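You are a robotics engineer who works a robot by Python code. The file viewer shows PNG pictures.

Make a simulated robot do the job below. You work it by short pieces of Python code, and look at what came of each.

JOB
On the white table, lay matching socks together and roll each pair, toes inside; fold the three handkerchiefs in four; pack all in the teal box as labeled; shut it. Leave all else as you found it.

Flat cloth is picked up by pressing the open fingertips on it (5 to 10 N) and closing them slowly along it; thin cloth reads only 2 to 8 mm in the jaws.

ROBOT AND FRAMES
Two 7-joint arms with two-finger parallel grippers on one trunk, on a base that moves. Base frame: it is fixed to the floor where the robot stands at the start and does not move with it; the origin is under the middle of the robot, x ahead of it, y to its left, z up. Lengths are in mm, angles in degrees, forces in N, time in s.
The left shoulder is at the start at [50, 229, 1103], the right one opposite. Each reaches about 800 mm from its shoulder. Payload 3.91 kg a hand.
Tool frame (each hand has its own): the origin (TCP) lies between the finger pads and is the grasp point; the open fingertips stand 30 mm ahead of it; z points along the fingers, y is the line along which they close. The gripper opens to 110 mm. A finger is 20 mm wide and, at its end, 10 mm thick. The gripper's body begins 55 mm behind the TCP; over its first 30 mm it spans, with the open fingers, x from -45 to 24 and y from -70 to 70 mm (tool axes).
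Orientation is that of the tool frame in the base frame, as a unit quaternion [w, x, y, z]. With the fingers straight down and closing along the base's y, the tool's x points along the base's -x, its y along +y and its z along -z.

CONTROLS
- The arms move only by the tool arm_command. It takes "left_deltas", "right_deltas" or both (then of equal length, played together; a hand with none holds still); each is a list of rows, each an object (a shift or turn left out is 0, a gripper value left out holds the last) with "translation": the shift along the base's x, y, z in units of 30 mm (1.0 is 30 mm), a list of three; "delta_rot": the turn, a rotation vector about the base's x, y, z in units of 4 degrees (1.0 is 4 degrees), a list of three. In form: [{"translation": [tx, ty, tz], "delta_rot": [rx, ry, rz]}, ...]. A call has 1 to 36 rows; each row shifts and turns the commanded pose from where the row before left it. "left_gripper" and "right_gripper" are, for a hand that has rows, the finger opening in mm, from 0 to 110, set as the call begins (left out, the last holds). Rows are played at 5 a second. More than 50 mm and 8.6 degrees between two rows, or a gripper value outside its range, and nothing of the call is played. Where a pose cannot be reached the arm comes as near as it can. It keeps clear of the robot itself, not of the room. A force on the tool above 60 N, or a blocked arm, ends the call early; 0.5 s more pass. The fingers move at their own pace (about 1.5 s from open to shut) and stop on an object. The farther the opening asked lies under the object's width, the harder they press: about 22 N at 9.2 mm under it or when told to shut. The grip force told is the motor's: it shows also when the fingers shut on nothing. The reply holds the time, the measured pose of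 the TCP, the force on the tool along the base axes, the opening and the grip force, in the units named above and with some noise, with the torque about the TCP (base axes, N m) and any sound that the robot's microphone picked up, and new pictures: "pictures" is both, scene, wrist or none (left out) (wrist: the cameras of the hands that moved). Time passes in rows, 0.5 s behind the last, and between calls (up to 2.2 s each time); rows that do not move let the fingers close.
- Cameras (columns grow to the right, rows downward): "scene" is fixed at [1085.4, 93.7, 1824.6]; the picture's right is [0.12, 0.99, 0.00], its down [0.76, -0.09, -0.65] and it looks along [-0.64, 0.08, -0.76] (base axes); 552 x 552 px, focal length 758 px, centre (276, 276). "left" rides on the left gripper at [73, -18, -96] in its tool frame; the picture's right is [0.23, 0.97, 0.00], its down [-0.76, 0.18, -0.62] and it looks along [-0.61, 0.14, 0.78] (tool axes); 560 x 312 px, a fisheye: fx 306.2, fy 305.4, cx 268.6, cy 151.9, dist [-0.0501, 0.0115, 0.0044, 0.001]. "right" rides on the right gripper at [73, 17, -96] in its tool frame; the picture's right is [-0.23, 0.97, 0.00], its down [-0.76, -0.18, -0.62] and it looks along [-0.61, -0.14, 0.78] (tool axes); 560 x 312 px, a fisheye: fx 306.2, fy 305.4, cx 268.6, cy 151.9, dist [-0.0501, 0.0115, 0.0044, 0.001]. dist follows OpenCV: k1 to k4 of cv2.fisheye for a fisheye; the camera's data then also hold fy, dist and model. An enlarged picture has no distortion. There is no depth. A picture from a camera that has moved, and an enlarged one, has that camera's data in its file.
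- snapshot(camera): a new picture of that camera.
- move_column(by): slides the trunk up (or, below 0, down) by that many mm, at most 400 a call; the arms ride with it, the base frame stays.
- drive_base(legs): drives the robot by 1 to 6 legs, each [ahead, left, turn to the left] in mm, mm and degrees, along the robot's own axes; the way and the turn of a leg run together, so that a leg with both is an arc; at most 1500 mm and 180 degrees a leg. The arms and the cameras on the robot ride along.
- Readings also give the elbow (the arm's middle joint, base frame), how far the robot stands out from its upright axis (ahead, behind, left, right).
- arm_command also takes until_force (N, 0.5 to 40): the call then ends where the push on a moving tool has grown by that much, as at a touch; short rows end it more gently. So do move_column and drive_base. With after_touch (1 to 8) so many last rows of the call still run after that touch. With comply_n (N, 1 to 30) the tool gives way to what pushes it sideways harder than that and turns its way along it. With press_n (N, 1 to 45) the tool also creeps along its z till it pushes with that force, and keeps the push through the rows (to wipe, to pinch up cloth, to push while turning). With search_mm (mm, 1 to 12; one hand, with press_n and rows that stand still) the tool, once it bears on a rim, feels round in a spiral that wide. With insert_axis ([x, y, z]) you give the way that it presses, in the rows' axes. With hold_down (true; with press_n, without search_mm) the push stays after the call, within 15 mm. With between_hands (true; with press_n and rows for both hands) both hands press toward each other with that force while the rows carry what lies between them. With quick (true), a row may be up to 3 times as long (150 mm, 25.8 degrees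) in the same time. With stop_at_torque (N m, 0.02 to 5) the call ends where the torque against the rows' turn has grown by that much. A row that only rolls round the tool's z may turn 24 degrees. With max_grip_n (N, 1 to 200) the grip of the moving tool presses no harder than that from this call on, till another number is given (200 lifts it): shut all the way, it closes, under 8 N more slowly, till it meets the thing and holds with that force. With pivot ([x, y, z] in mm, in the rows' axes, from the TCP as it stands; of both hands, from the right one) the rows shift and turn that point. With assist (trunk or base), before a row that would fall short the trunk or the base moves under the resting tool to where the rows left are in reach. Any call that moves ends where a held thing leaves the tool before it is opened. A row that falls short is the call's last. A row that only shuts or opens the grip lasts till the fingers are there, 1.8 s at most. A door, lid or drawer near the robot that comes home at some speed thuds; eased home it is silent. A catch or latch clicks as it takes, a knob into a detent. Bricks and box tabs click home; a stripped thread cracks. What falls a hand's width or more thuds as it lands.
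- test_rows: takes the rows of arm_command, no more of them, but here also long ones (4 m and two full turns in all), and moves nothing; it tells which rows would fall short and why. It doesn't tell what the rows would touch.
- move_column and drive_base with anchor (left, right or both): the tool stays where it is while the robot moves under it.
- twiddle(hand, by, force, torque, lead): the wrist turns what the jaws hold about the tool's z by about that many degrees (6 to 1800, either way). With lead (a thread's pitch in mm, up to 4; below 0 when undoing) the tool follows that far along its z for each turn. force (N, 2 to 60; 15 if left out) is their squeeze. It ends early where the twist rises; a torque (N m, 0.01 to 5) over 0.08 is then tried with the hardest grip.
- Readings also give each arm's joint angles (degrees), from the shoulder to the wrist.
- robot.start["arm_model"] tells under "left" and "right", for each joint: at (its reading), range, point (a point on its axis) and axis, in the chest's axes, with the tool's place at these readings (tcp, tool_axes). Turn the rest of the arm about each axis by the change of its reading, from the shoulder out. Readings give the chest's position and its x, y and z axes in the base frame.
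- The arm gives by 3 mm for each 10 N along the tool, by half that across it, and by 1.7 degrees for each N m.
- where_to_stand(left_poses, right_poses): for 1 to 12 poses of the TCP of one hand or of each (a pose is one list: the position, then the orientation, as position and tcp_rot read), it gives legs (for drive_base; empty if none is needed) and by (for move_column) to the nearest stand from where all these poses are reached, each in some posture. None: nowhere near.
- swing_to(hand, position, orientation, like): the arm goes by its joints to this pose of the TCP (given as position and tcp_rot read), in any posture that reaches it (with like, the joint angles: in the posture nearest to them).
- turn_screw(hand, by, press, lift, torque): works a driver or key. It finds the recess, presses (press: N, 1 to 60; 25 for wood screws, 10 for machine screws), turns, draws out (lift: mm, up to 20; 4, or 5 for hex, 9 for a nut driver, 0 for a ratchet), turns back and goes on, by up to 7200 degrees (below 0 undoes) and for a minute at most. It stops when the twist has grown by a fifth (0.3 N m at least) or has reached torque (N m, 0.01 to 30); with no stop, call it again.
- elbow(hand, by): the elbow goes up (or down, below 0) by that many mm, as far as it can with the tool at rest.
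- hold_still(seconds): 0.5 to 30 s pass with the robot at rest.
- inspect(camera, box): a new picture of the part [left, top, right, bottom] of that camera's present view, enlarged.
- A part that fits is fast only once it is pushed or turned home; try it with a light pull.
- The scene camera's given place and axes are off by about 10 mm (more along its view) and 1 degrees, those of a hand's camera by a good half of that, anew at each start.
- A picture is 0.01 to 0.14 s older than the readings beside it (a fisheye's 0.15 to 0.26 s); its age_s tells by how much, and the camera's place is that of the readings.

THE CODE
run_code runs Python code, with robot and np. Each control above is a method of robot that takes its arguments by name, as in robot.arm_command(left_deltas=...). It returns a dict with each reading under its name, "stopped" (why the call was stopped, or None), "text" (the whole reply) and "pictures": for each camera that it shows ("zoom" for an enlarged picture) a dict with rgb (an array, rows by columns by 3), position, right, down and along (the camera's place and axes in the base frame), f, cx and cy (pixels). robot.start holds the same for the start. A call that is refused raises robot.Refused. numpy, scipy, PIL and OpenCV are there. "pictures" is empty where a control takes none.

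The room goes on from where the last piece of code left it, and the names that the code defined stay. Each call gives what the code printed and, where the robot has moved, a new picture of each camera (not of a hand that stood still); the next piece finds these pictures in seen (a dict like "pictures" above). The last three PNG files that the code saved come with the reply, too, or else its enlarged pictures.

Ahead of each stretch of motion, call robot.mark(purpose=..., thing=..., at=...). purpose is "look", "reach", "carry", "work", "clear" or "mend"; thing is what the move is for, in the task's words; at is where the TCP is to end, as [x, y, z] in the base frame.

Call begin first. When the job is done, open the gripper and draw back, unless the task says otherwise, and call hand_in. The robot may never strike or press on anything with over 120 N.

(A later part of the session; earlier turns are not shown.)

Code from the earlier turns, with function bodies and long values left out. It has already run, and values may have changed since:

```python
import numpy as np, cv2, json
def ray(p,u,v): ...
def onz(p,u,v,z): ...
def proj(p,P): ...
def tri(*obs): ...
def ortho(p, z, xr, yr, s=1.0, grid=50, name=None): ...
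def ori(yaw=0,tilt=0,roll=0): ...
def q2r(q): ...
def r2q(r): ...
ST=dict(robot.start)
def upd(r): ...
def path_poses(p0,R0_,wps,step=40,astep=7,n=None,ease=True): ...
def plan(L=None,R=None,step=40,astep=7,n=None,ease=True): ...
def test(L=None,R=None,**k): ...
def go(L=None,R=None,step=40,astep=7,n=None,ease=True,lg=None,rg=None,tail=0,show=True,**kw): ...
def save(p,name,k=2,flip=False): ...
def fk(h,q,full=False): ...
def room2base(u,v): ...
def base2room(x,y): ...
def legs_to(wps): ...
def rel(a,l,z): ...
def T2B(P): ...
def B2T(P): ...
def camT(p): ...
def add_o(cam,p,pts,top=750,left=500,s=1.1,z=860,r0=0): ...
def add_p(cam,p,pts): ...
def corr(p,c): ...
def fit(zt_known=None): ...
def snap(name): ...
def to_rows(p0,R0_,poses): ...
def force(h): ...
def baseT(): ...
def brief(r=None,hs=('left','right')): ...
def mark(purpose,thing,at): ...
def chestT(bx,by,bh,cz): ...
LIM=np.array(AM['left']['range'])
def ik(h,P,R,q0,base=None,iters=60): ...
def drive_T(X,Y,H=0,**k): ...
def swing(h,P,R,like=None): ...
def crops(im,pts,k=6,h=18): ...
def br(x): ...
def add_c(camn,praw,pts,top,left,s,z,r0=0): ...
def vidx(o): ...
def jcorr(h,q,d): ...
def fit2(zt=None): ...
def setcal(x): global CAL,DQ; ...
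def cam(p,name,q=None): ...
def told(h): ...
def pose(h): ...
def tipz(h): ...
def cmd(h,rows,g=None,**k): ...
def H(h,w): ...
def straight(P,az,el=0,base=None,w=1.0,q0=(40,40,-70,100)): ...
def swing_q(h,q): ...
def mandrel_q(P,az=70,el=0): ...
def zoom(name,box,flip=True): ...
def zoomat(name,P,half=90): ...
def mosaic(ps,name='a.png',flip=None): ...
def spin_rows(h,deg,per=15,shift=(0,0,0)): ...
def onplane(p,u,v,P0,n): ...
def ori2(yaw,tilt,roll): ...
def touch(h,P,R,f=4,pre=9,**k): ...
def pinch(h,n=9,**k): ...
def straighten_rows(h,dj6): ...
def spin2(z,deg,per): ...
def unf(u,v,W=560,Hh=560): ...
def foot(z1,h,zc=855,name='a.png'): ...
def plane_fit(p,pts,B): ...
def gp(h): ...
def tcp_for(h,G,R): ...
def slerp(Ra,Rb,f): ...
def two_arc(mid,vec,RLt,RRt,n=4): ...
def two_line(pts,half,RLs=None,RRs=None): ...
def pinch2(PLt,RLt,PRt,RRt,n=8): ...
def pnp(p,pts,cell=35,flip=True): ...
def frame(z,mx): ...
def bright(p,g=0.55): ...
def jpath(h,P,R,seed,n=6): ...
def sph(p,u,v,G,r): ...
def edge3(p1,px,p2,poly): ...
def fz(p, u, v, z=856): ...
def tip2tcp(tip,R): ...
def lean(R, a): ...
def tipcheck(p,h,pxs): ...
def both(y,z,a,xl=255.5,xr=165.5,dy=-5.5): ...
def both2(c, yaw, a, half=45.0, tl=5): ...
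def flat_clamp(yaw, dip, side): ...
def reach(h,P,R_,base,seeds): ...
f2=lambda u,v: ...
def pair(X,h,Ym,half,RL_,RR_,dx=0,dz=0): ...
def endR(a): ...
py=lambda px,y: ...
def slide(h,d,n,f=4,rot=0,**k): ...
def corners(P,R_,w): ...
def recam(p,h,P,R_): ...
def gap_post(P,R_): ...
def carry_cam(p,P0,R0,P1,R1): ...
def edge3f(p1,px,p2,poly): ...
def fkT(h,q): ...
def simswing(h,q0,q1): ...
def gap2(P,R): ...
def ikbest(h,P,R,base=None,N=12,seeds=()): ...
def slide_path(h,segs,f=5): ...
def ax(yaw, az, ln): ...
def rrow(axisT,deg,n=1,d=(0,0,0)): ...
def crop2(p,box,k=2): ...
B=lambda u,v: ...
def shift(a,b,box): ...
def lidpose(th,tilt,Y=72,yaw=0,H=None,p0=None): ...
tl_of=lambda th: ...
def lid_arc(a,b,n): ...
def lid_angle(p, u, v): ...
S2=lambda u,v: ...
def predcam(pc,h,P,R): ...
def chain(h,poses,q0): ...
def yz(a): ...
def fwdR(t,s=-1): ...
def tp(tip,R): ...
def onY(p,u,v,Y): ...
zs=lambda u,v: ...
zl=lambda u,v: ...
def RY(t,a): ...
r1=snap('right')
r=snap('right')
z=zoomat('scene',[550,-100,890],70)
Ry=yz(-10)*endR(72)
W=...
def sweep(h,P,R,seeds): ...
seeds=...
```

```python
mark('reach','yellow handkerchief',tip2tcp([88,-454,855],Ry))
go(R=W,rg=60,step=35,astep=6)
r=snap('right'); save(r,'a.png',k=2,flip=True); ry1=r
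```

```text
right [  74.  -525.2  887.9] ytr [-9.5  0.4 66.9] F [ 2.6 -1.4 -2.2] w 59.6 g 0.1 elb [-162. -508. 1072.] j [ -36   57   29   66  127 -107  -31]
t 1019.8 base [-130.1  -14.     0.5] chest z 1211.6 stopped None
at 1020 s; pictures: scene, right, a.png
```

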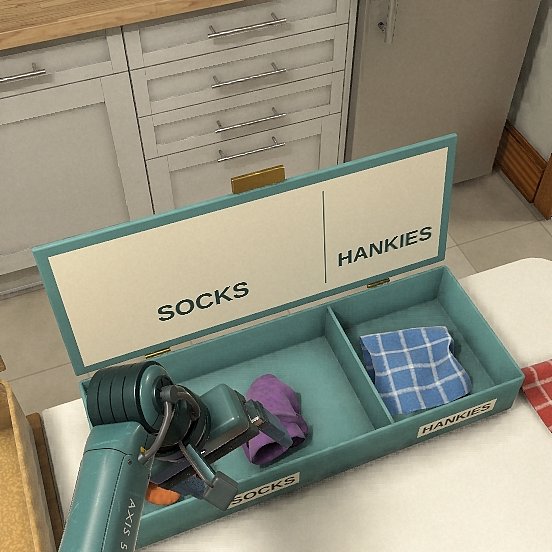

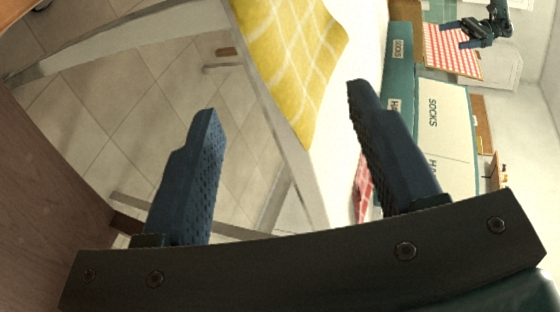

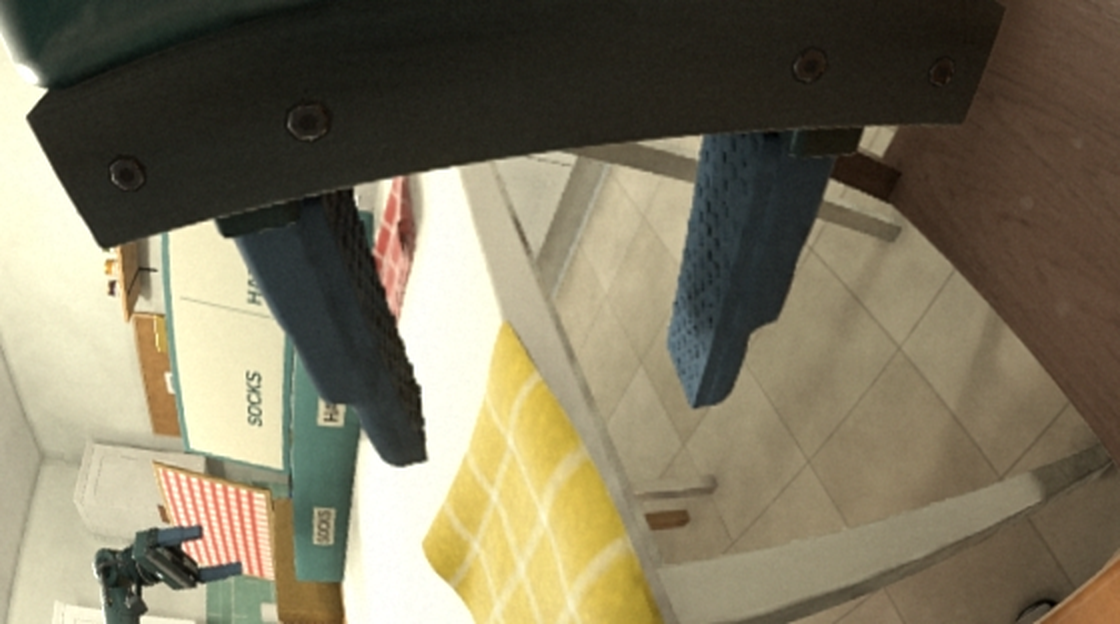

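```python
print('cam',np.round(r['position']))
for u,v in [(460,170),(482,250),(500,315)]: print('top',fz(r,u,v,854).round())
for u,v in [(495,165),(553,305),(612,440),(680,615)]: print('bot',fz(r,u,v,829).round())
for u,v in [(505,322),(535,370),(580,440),(625,535),(660,615)]: print('fold',fz(r,u,v,854).round(),fz(r,u,v,848).round())
print(fz(r,423,545,866).round())
```

```text
cam [ -12. -594.  937.]
top [ 314. -448.  854.]
top [ 229. -447.  854.]
top [ 181. -446.  854.]
bot [ 330. -448.  829.]
bot [ 187. -449.  829.]
bot [ 109. -451.  829.]
bot [  40. -448.  829.]
fold [ 173. -448.  854.] [ 187. -437.  848.]
fold [ 135. -458.  854.] [ 145. -448.  848.]
fold [  93. -469.  854.] [ 101. -460.  848.]
fold [  57. -473.  854.] [  62. -464.  848.]
fold [  32. -474.  854.] [  35. -465.  848.]
[ 152. -305.  866.]
at 1020 s; pictures: none, as the robot has not moved
```

```python
Ry=yz(-7)*endR(72)
W=[tp([92,-470,862],Ry),tp([95,-451,855],Ry)]
test(R=W)
go(R=W,step=12)
r=snap('right'); 
print(force('right'))
save(r,'a.png',k=2,flip=True)
```

```text
3 rows: every row is in reach
right [  90.9 -478.3  864.3] ytr [-7.4  0.  71.8] F [ 2.5 -1.3 -2.2] w 59.6 g 0.0 elb [-155. -495. 1045.] j [ -29   53   21   69  127 -106  -30]
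t 1021.4 base [-130.1  -14.     0.5] chest z 1211.6 stopped None
[ 2.5 -1.3 -2.2]
at 1021 s; pictures: scene, right, a.png
```

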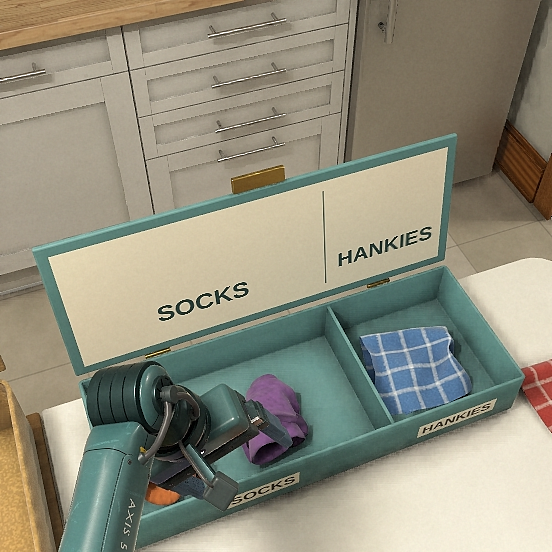

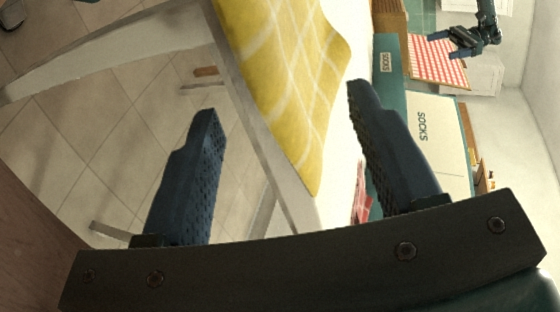

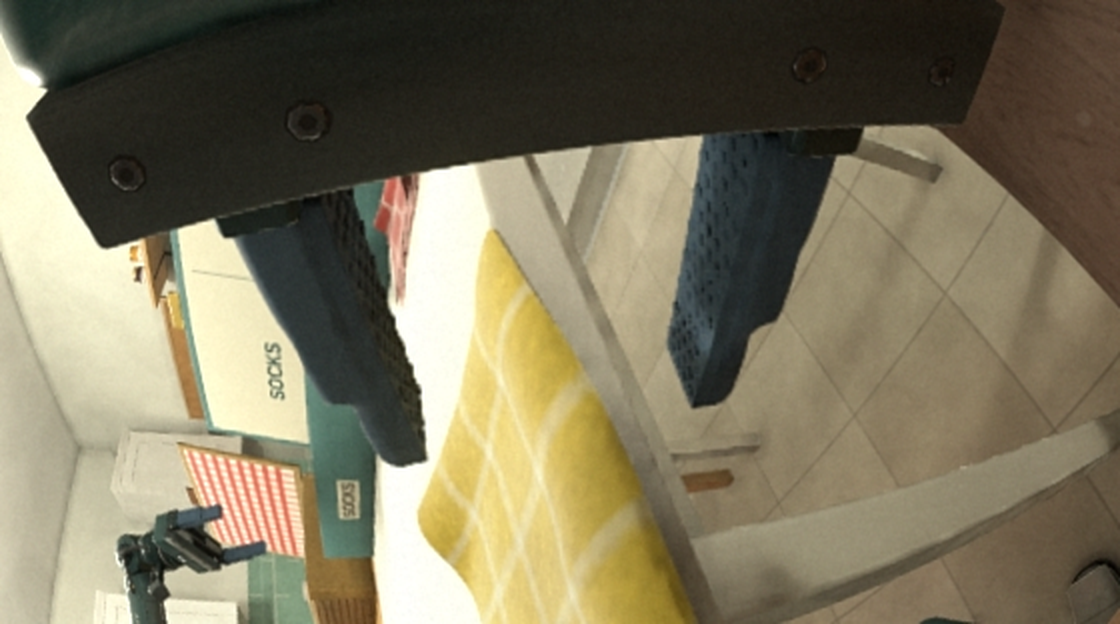

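```python
ry2=r
print('far corner',tri((ry1,*f2(505,322)),(ry2,*f2(494,229))))
print('stripe1',tri((ry1,*f2(533,366)),(ry2,*f2(528,286))))
print('stripe2',tri((ry1,*f2(585,450)),(ry2,*f2(587,380))))
print('stripe3',tri((ry1,*f2(627,538)),(ry2,*f2(642,502))))
for u,v in [(530,165),(590,290),(660,445),(715,590)]: print('bot',fz(r,u,v,829).round())
cmd('right',[{}]*5,g=0); brief(hs=('right',))
P,R=pose('right')
r2=snap('right'); save(r2,'b.png',k=2,flip=True)
z=zoomat('right',P+R.apply([10,0,22]),50); save(z,'a.png',k=1.5,flip=True)
```

```text
far corner (array([ 166. , -453.3,  857.6]), [0.5, 0.5])
stripe1 (array([ 153.9, -441.3,  845.3]), [1.3, 1.3])
stripe2 (array([  94.8, -461. ,  849.2]), [1.1, 1.1])
stripe3 (array([  43.4, -492.8,  867.8]), [1.0, 1.0])
bot [ 234. -444.  829.]
bot [ 145. -446.  829.]
bot [  84. -447.  829.]
bot [  44. -444.  829.]
right [  91.6 -478.9  864.5] ytr [-7.5 -0.  71.8] F [ 2.4 -0.8 -0.6] w 3.6 g 21.4 elb [-154. -495. 1044.] j [ -29   53   21   68  127 -106  -30]
t 1023.4 base [-130.1  -14.     0.5] chest z 1211.6 stopped None
at 1023 s; pictures: scene, right, b.png, a.png
```

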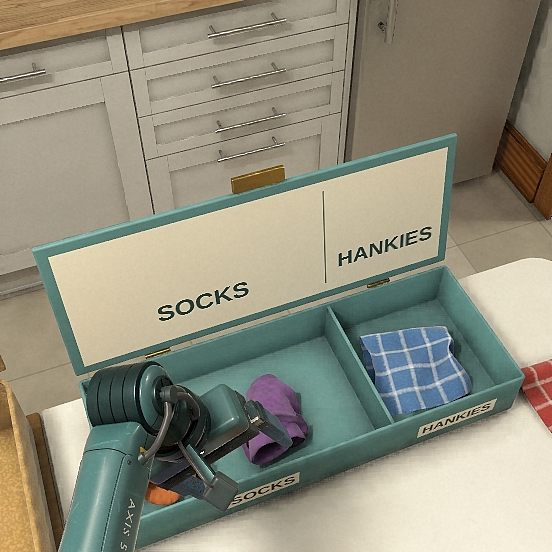

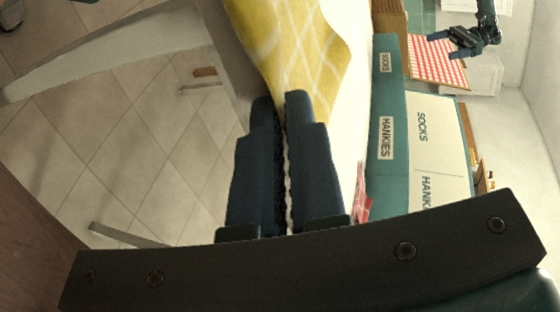

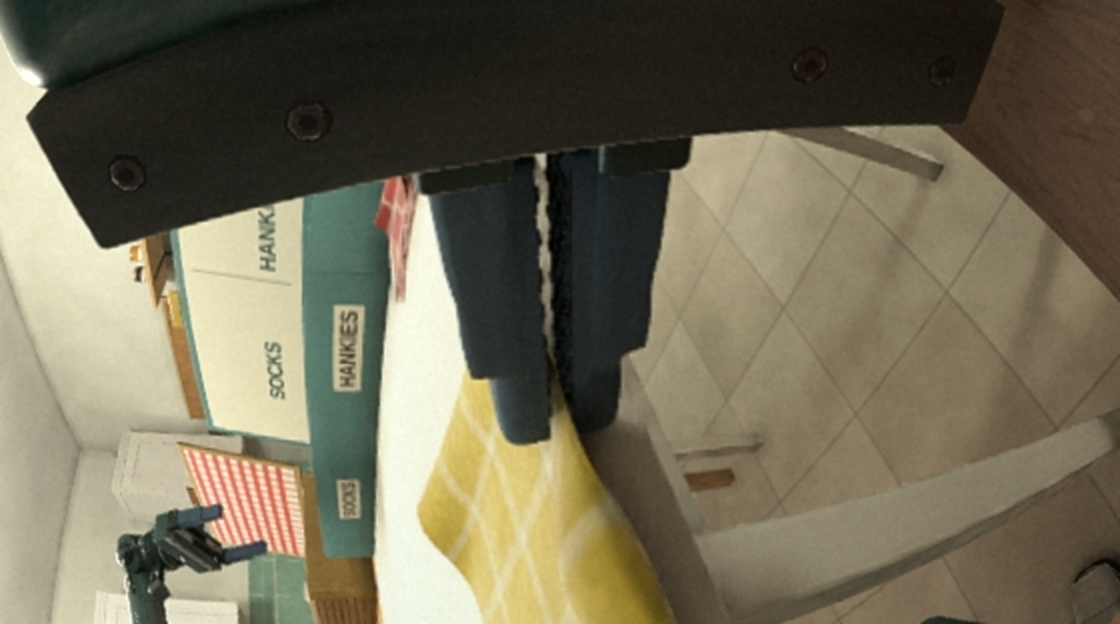

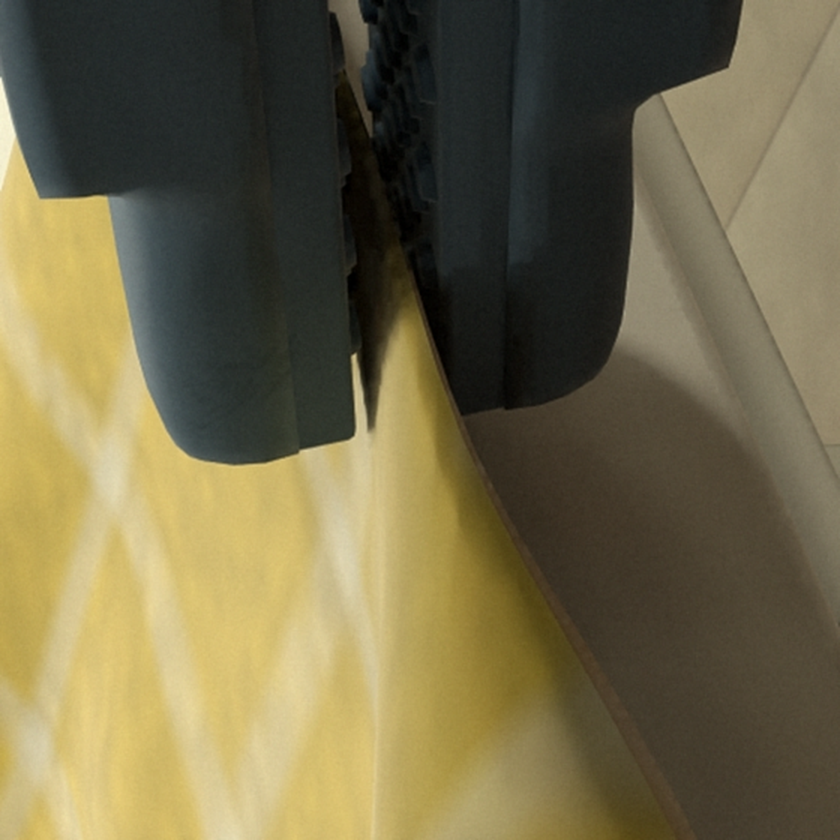

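```python
W1=[tp([95,-449,875],yz(5)*RY(13,68)),tp([94,-437,915],yz(5)*RY(13,58)),tp([92,-408,965],yz(4)*RY(13,46)),tp([105,-370,1015],yz(2)*RY(13,36))]
W2=[tp([260,-255,1075],RY(13,26)),tp([450,-90,1088],RY(15,20)),tp([530,25,1085],RY(17,20)),tp([545,46,1060],RY(18,22))]
test(R=W1+W2)
mark('carry','yellow handkerchief into the HANKIES side',tip2tcp([548,-150,890],RY(14,5)))
go(R=W1,step=18,astep=4)
r=snap('right'); save(r,'a.png',k=2,flip=True)
```

```text
26 rows: right hand would fall short: row 20, 21, 22, 23, 24, 25, 26 (row 20: joint 1, 2 at its end (1 is at the shoulder); short by 13.0 mm and 0.0 degrees; another posture of the arm reaches the last pose; with assist the robot looks for a place from which the rows are in reach)
right [ 100.3 -386.2 1041.5] ytr [-5.8 10.6 37.6] F [ 1.5 -0.9 -0.8] w 3.4 g 21.9 elb [-220. -490. 1082.] j [-49  49  65 130 111 -95  13]
t 1026.6 base [-130.1  -14.     0.5] chest z 1211.5 stopped None
at 1028 s; pictures: scene, right, a.png
```

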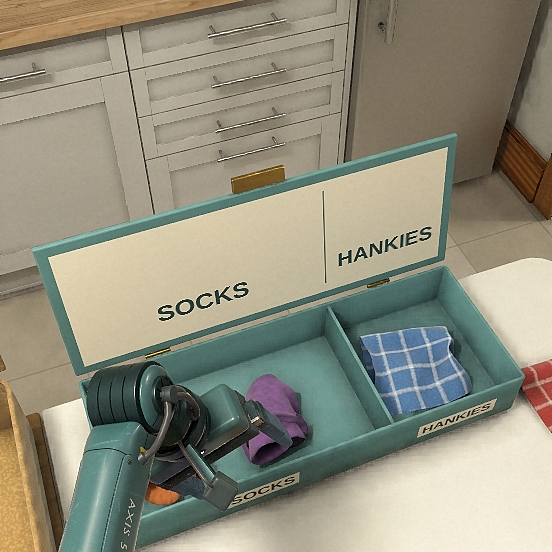

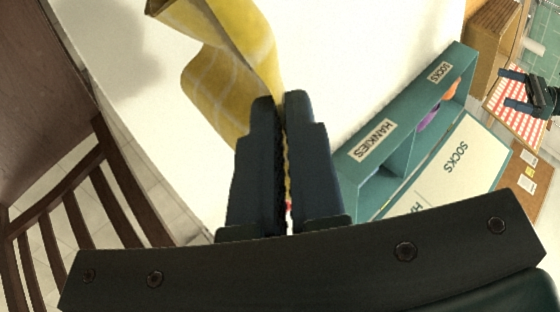

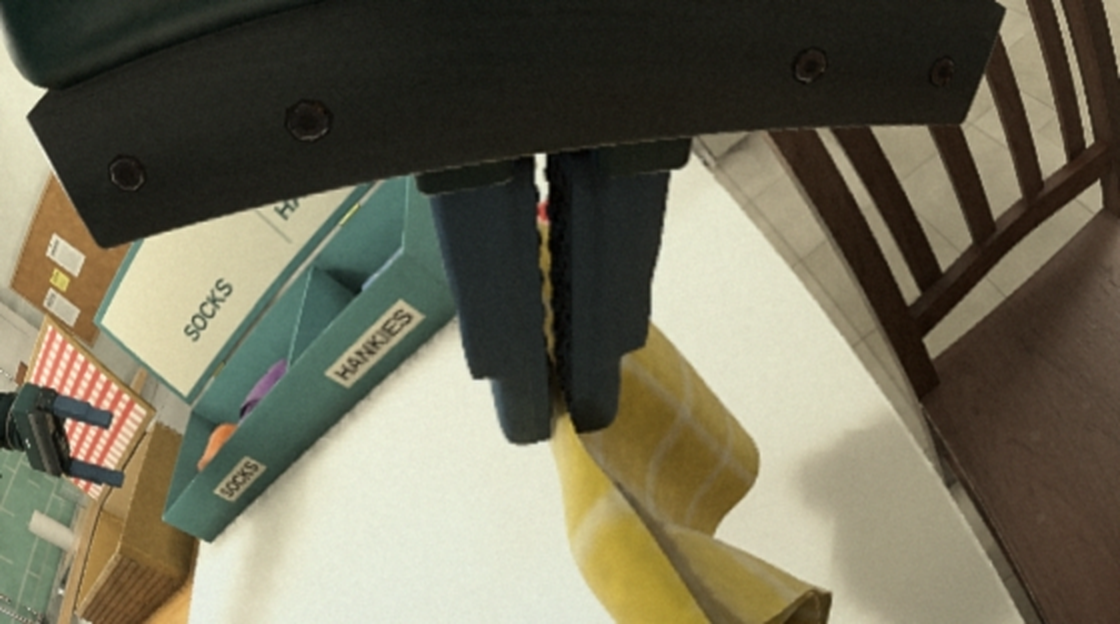

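```python
tail=[tp([530,25,1085],RY(17,20)),tp([545,46,1060],RY(18,22))]
opts={
'a':[tp([330,-360,1040],RY(13,42)),tp([470,-150,1085],RY(15,26))],
'b':[tp([250,-360,1020],RY(13,48)),tp([400,-260,1060],RY(13,42)),tp([490,-110,1085],RY(15,28))],
'c':[tp([260,-255,1040],RY(13,50)),tp([450,-90,1088],RY(15,35))],
'd':[tp([260,-280,1060],RY(25,40)),tp([450,-90,1088],RY(25,30))],
'e':[tp([260,-255,1075],RY(13,26)),tp([450,-90,1088],RY(15,20))],
}
for k,w in opts.items():
    print(k,end=' '); test(R=w+tail,step=25,astep=5)
```

```text
a 34 rows: every row is in reach
b 33 rows: every row is in reach
c 30 rows: every row is in reach
d 30 rows: every row is in reach
e 30 rows: every row is in reach
at 1028 s; pictures: scene
```

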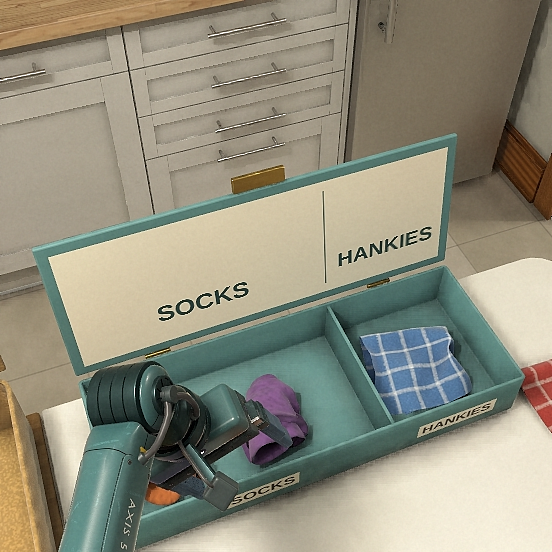

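```python
W2=[tp([290,-295,1060],RY(13,38)),tp([460,-110,1088],RY(15,25))]+tail
t_=test(R=W2,step=25,astep=5)
if 'every row' in t_['text']:
    go(R=W2,step=25,astep=5)
r=snap('right'); save(r,'a.png',k=2,flip=True)
z=zoomat('scene',[550,30,990],70); save(z,'b.png',k=1.5)
l=zoomat('left',[550,40,990],90); save(l,'c.png',k=1.5,flip=True)
```

```text
31 rows: every row is in reach
right [ 536.    37.6 1084.4] ytr [-6.9 15.7 23.5] F [ 0.8 -0.3 -0.1] w 3.4 g 22.0 elb [ 217. -168. 1202.] j [ 86 -11 -51  26  61 -77  34]
t 1035.3 base [-130.1  -14.     0.5] chest z 1211.3 stopped None
at 1036 s; pictures: scene, right, a.png, b.png, c.png
```

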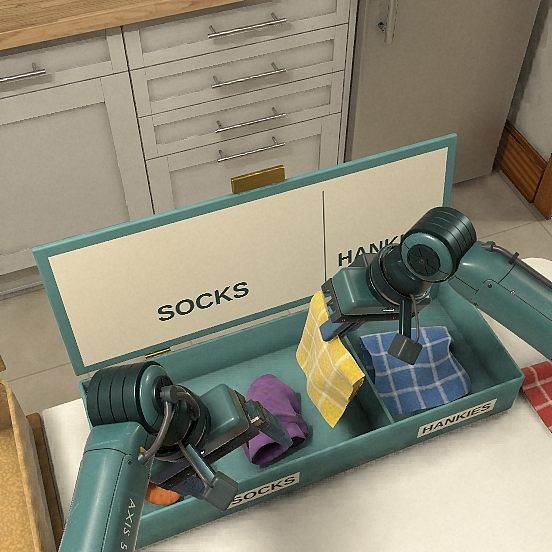

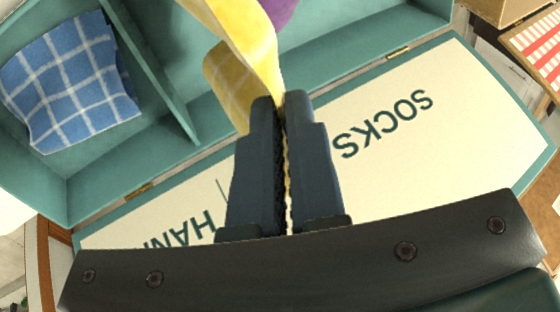

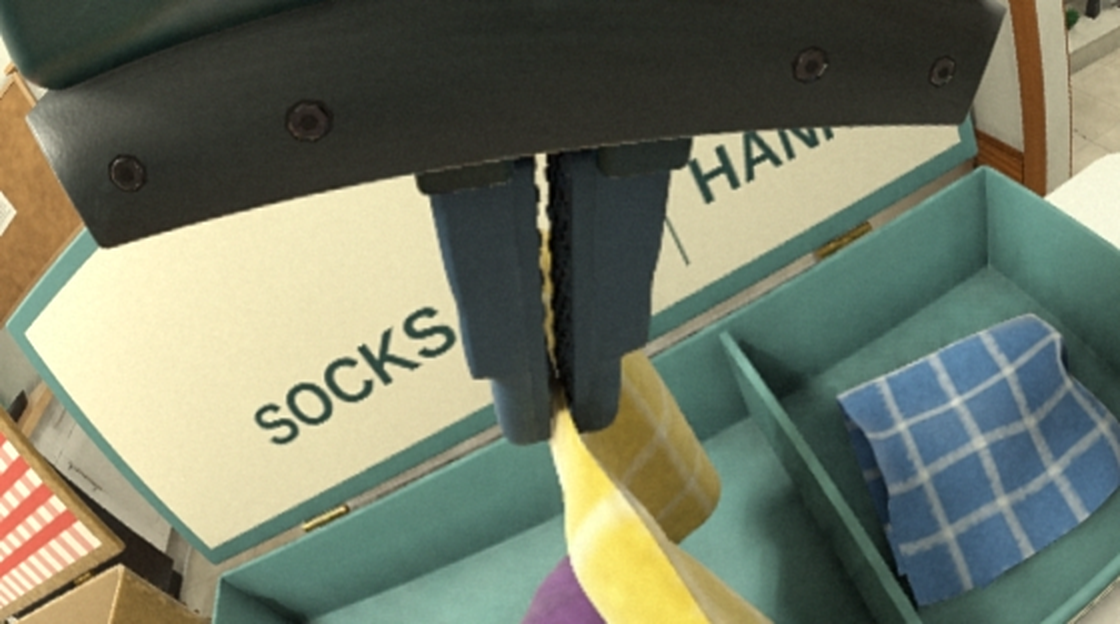

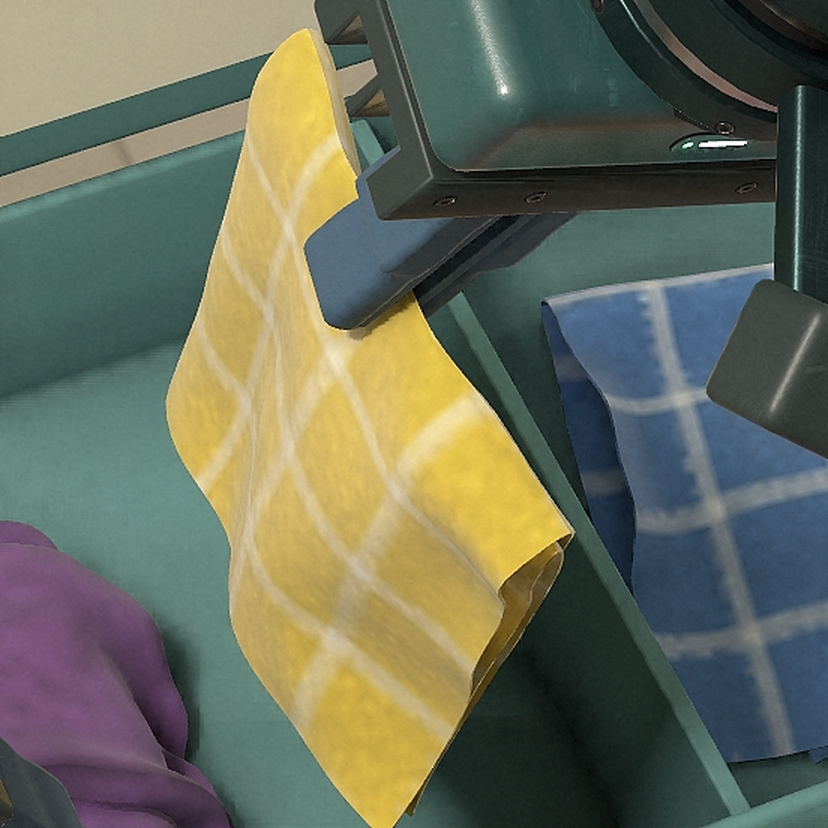

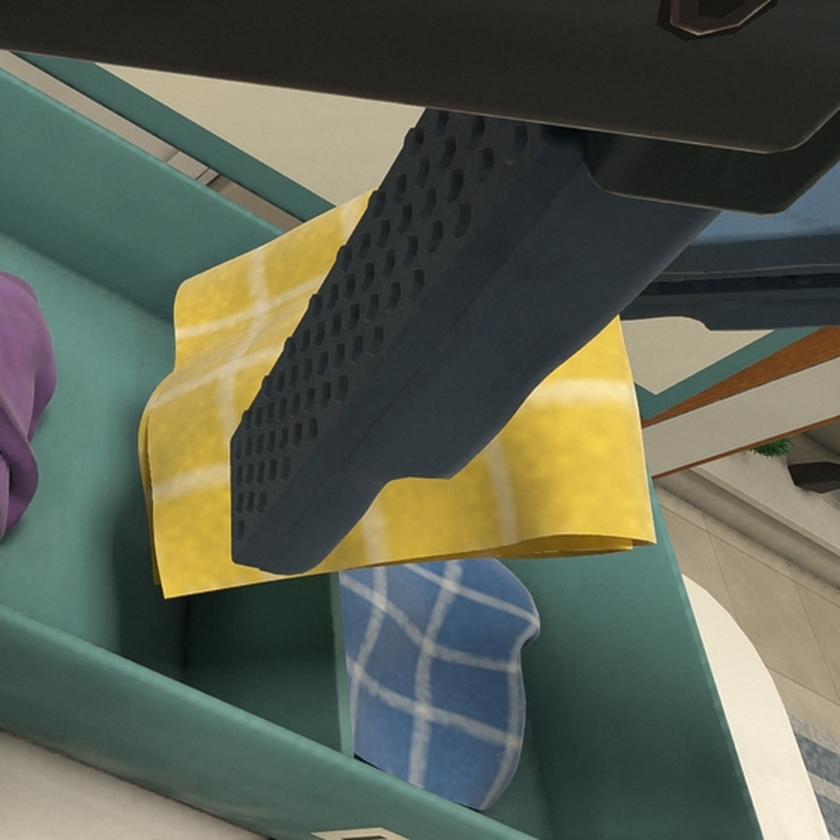

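```python
print('near bottom',tri((z,*zs(385,838)),(l,*zl(165,598))))
print('near top',tri((z,*zs(573,537)),(l,*zl(657,543))))
print('far bottom',tri((z,*zs(168,395)),(l,*zl(178,287))))
print('far top',onz(z,*zs(308,28),1075).round())
print('finger',tri((z,*zs(335,328)),(r,*f2(515,443))), pose('right')[0]+pose('right')[1].apply([10,11,30]))
print('blue',fz(r,838,397,880).round(),fz(r,922,603,866).round(),fz(r,1035,315,880).round())
```

```text
near bottom (array([473.7,  71.1, 960. ]), [2.4, 2.4])
near top (array([ 467.9,   40.3, 1067.9]), [2.0, 2.0])
far bottom (array([591.9,  71.3, 963.7]), [0.0, 0.0])
far top [ 599.   39. 1075.]
finger (array([ 534.8,   60. , 1061.6]), [1.6, 1.6]) [ 535.4   59.9 1059.4]
blue [637. -59. 880.] [512. -36. 866.] [ 605. -191.  880.]
at 1036 s; pictures: none, as the robot has not moved
```

```python
Dg1=[tp([561,44,1035],RY(22,23)),tp([562,40,1000],RY(22,24)),tp([562,10,982],RY(21,26)),tp([562,-25,972],RY(20,26)),tp([562,-66,955],RY(19,24))]
t_=test(R=Dg1+[tp([562,-105,935],RY(18,18)),tp([562,-150,900],RY(17,7))])
if 'every row' in t_['text']:
    go(R=Dg1,step=13,astep=4)
    r=snap('right'); save(r,'a.png',k=2,flip=True)
    z=zoomat('scene',[550,-40,920],70); save(z,'b.png',k=1.5)
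```

```text
9 rows: every row is in reach
right [551.8 -79.3 981.5] ytr [-8.3 17.7 25.3] F [ 1.2 -0.7 -0.3] w 3.4 g 22.1 elb [ 211. -266. 1119.] j [ 70   7 -51  42  62 -71  28]
t 1040.2 base [-130.1  -14.     0.5] chest z 1210.8 stopped None
at 1041 s; pictures: scene, right, a.png, b.png
```

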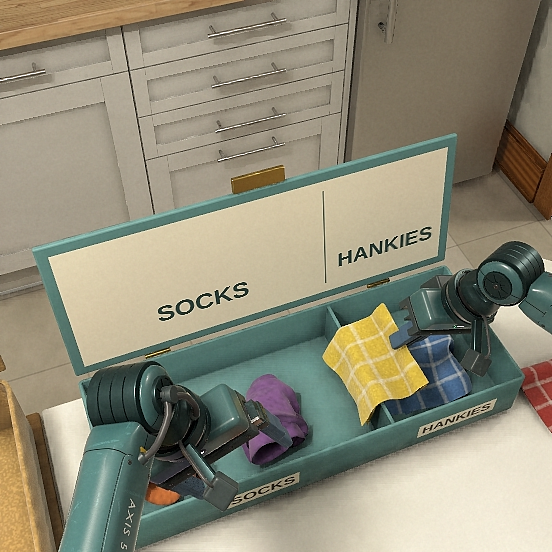

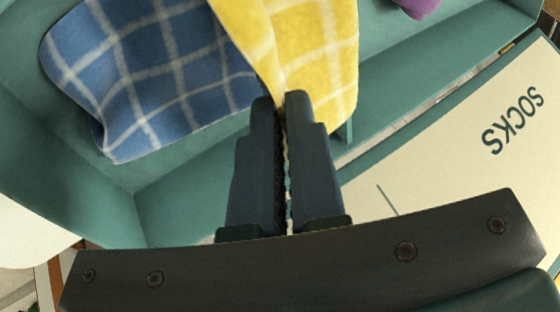

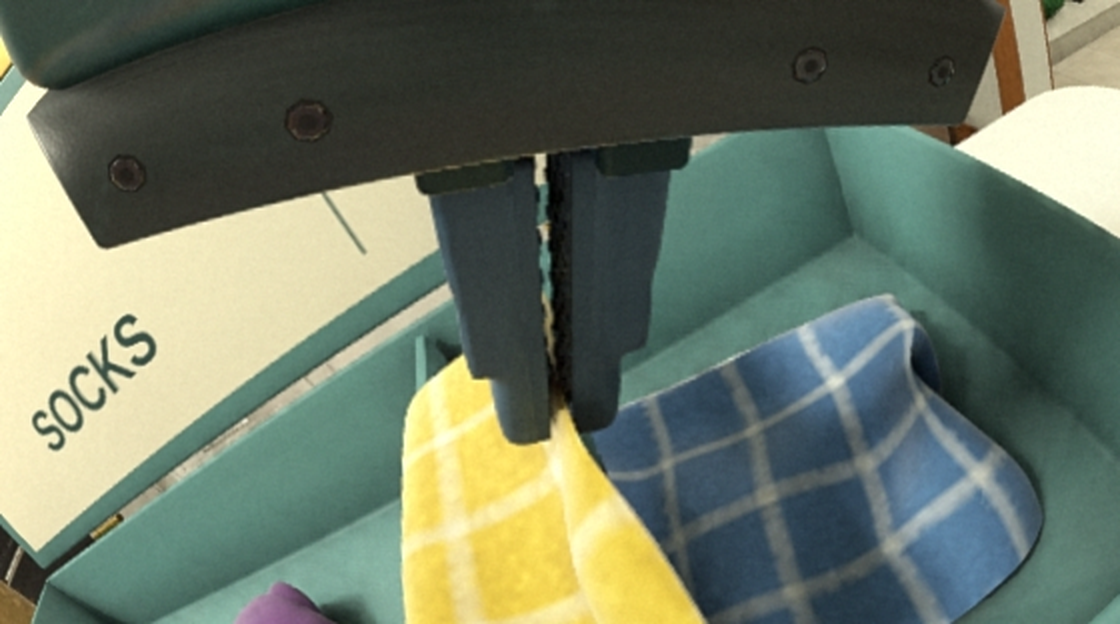

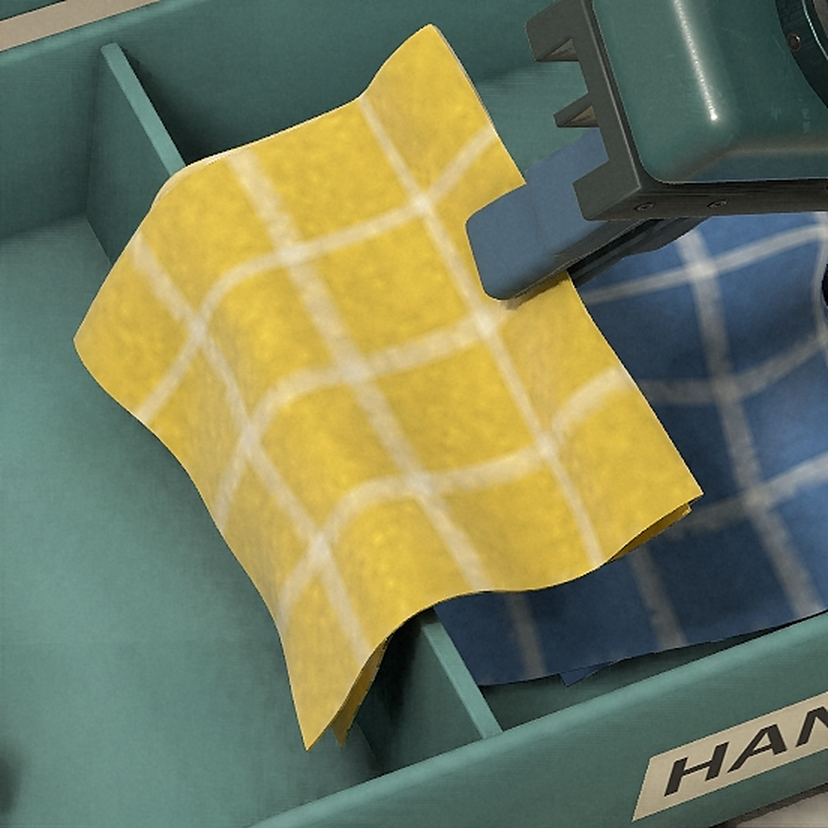

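```python
Dg2=[tp([562,-105,938],RY(18,20)),tp([562,-138,918],RY(17,13)),tp([562,-153,905],RY(17,9))]
go(R=Dg2,step=10,astep=4)
r=snap('right'); save(r,'a.png',k=2,flip=True)
z=zoomat('scene',[550,-90,890],70); save(z,'b.png',k=1.5)
```

```text
right [ 552.2 -156.5  933.6] ytr [-2.7 16.7  9.1] F [ 0.5 -0.4  0. ] w 3.4 g 21.9 elb [ 210. -274. 1119.] j [ 71   9 -56  36  56 -73  22]
t 1044.2 base [-130.1  -14.     0.5] chest z 1210.8 stopped None
at 1044 s; pictures: scene, right, a.png, b.png
```

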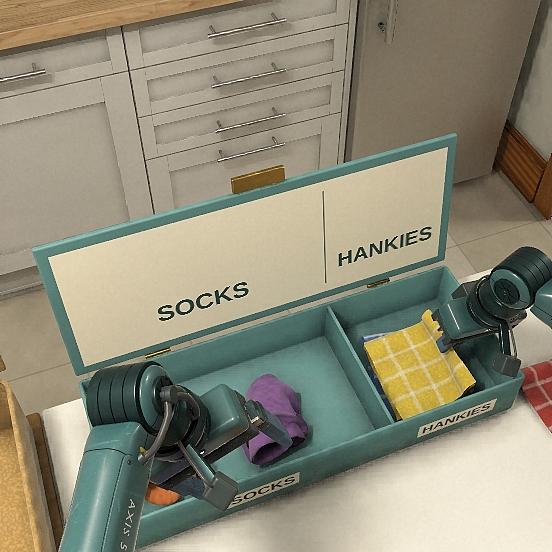

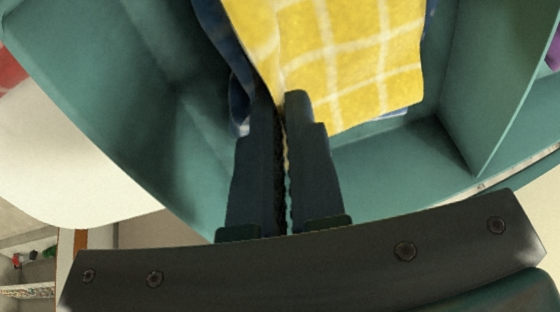

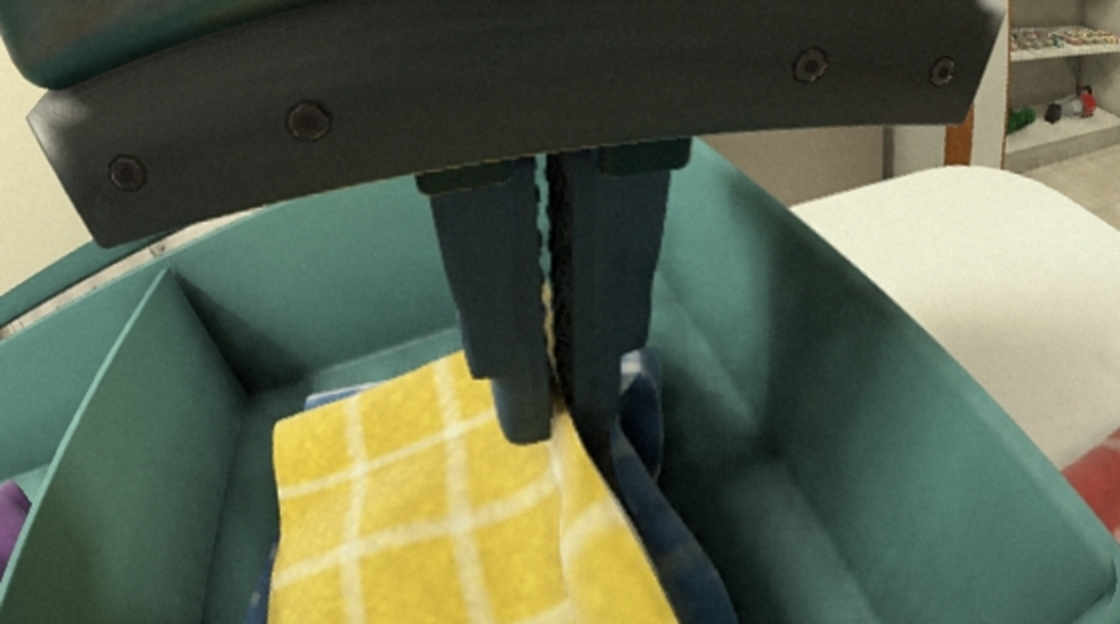

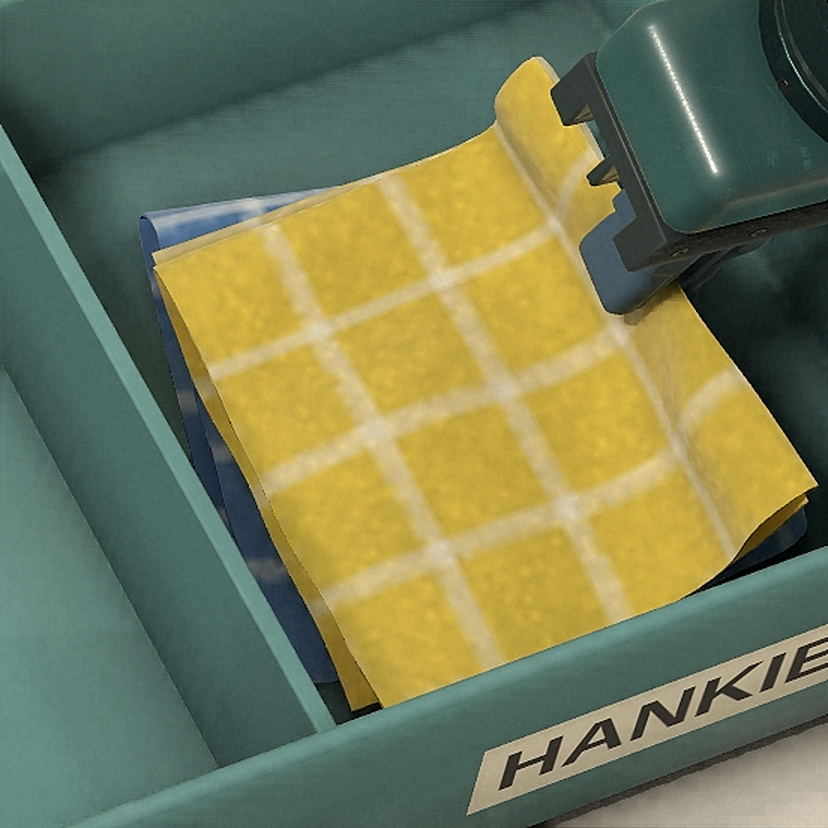

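```python
mark('clear','yellow handkerchief',tip2tcp([535,-175,975],RY(15,3)))
cmd('right',[{}]*2,g=22)
go(R=[tp([562,-163,900],RY(17,6)),tp([561,-171,908],RY(17,3)),tp([556,-172,935],RY(17,2)),tp([535,-178,975],RY(15,3))],step=12)
r=snap('right'); save(r,'a.png',k=2,flip=True)
z=zoomat('scene',[550,-100,890],70); save(z,'b.png',k=1.5)
```

```text
right [ 527.8 -178.3 1005. ] ytr [-0.8 15.2  3.2] F [ 0.7 -0.4  0.3] w 22.5 g 0.0 elb [ 210. -314. 1141.] j [ 75  17 -59  52  57 -87  29]
t 1047.4 base [-130.1  -14.     0.5] chest z 1211.2 stopped None
at 1047 s; pictures: scene, right, a.png, b.png
```

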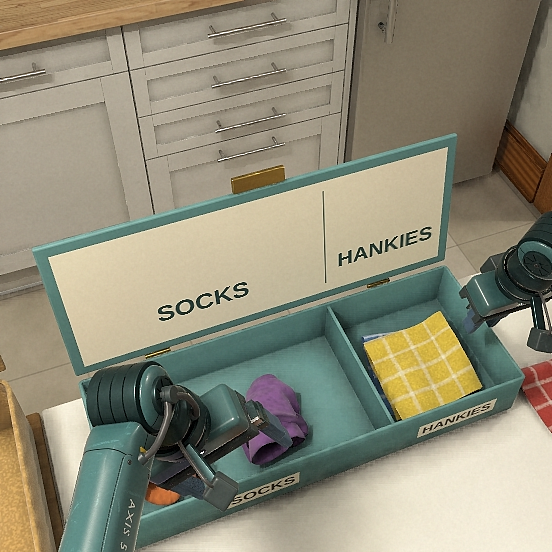

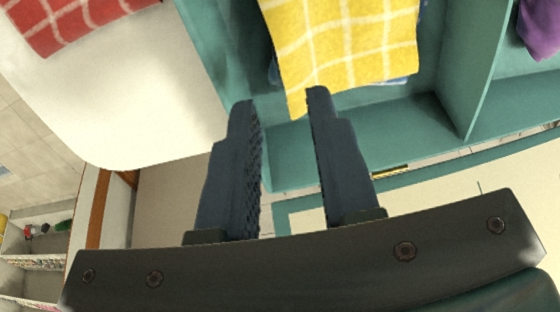

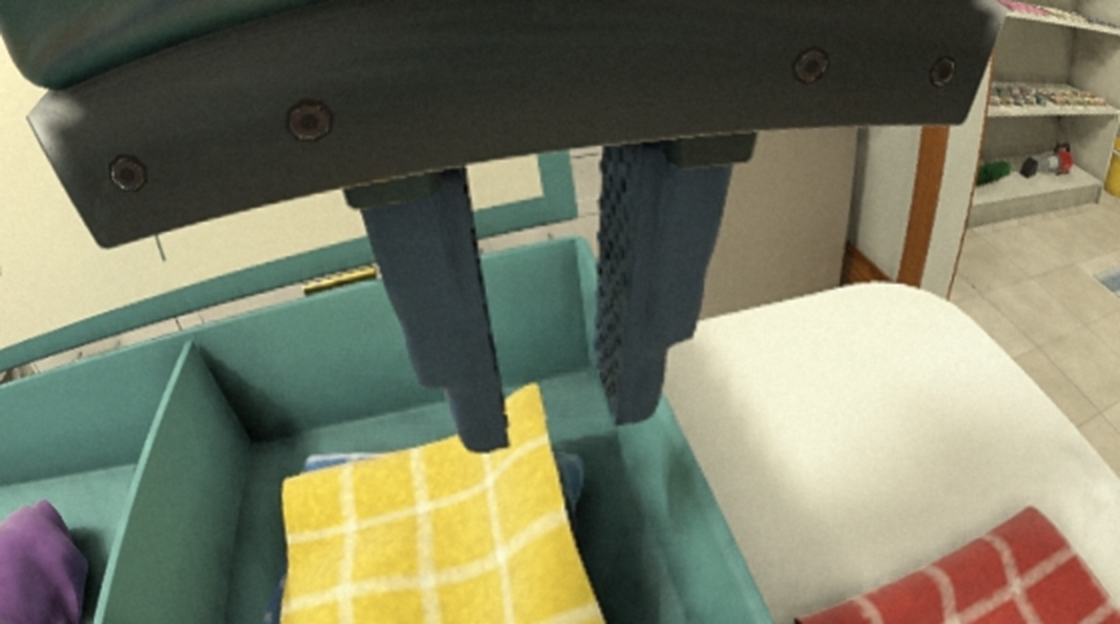

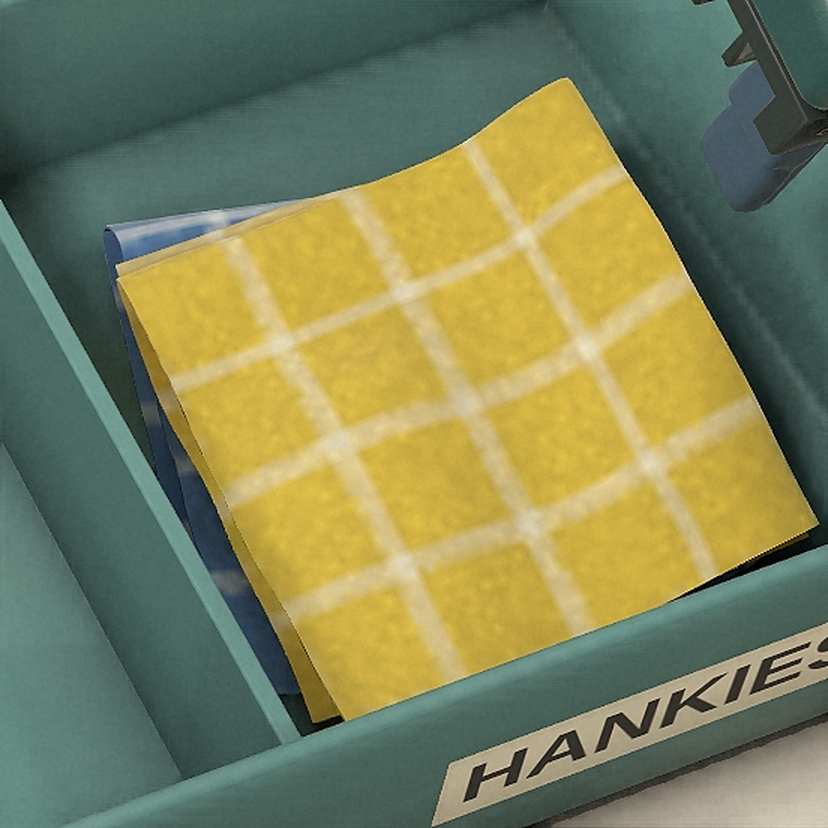

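```python
print('yellow far corner',tri((z,*zs(565,78)),(r,*f2(535,384))),'far left',tri((z,*zs(118,272)),(r,*f2(283,482))))
W=[tp([480,-230,975],RY(8,2)),tp([415,-300,915],ori(0,0))]
test(R=W)
mark('reach','red handkerchief',[432,-303,886])
go(R=W,rg=52,step=30)
r=snap('right'); save(r,'a.png',k=2,flip=True); rr1=r
```

```text
yellow far corner (array([ 617.9, -175.3,  910.6]), [0.7, 0.7]) far left (array([617.6, -50.8, 886. ]), [1.3, 1.3])
6 rows: every row is in reach
right [ 414.8 -300.4  944.4] ytr [ 0.  -0.2  0.4] F [ 0.4 -0.2  0.2] w 52.5 g 0.0 elb [ 143. -424. 1104.] j [ 62  39 -57  75  66 -98  28]
t 1049.5 base [-130.1  -14.     0.5] chest z 1212.1 stopped None
at 1049 s; pictures: scene, right, a.png
```

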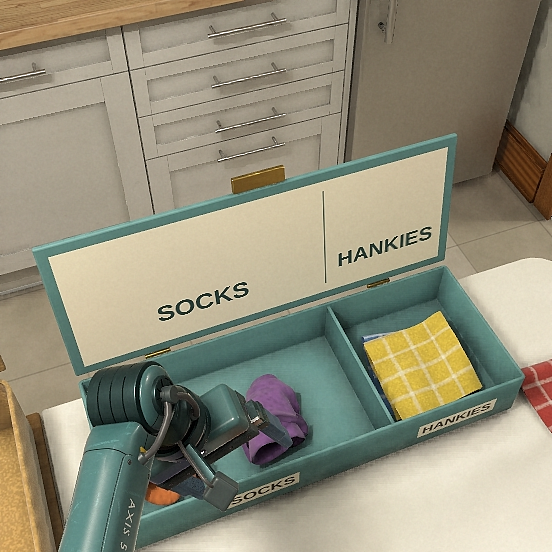

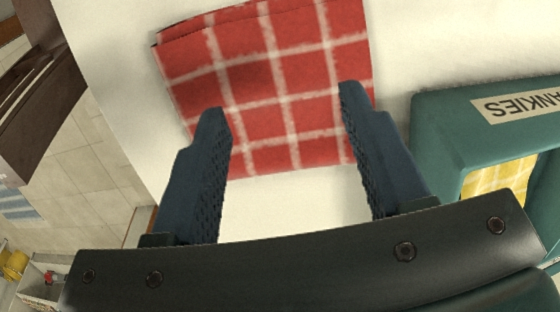

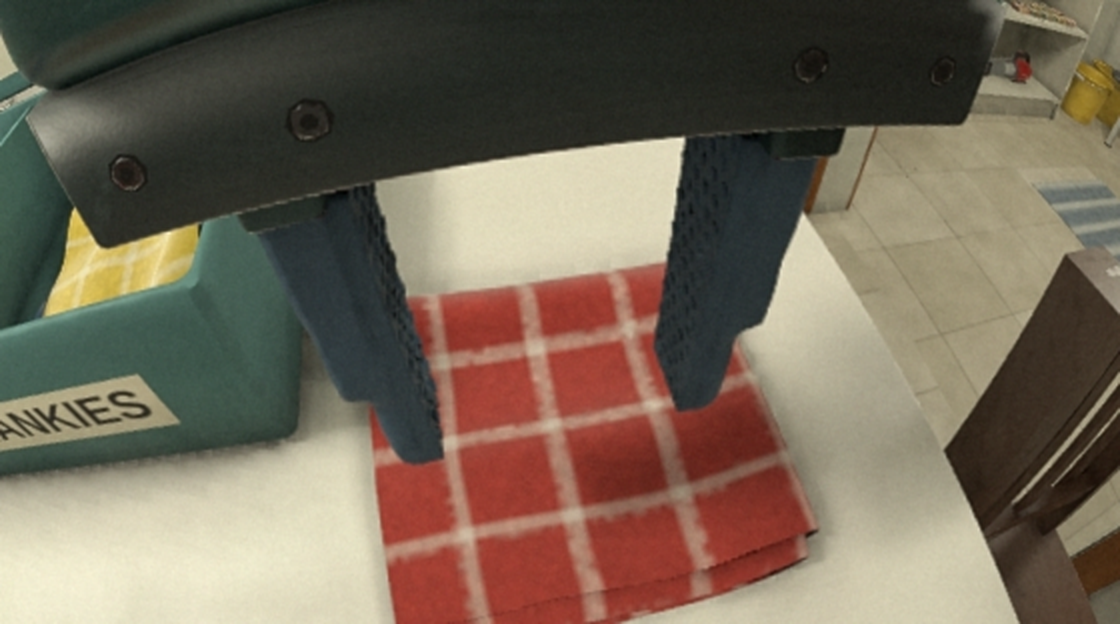

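```python
for nm,(u,v,zz) in dict(nearR=(817,530,862),nearR2=(806,558,856),foldmid=(755,380,862),fold2=(738,345,862),leftnear=(395,620,857),leftmid=(372,450,857),farL=(420,297,870),farR=(660,265,870),centre=(552,425,860),edge1=(945,455,854),edge2=(805,212,854),edge3=(1015,620,854)).items(): print(nm,fz(r,u,v,zz).round())
print([round(gap2(np.array([x,y,886.]),ori(0,0))) for x,y in [(425,-303),(330,-350),(235,-395)]])
test(R=[([425,-303,888],ori(0,0)),([330,-330,888],ori(0,0)),([225,-395,888],ori(0,0))]);
```

```text
nearR [ 379. -376.  862.]
nearR2 [ 373. -371.  856.]
foldmid [ 439. -377.  862.]
fold2 [ 456. -376.  862.]
leftnear [ 383. -241.  857.]
leftmid [ 445. -239.  857.]
farL [ 499. -264.  870.]
farR [ 494. -357.  870.]
centre [ 440. -303.  860.]
edge1 [ 390. -445.  854.]
edge2 [ 528. -447.  854.]
edge3 [ 317. -443.  854.]
[125, 78, 104]
9 rows: every row is in reach
at 1049 s; pictures: scene
```

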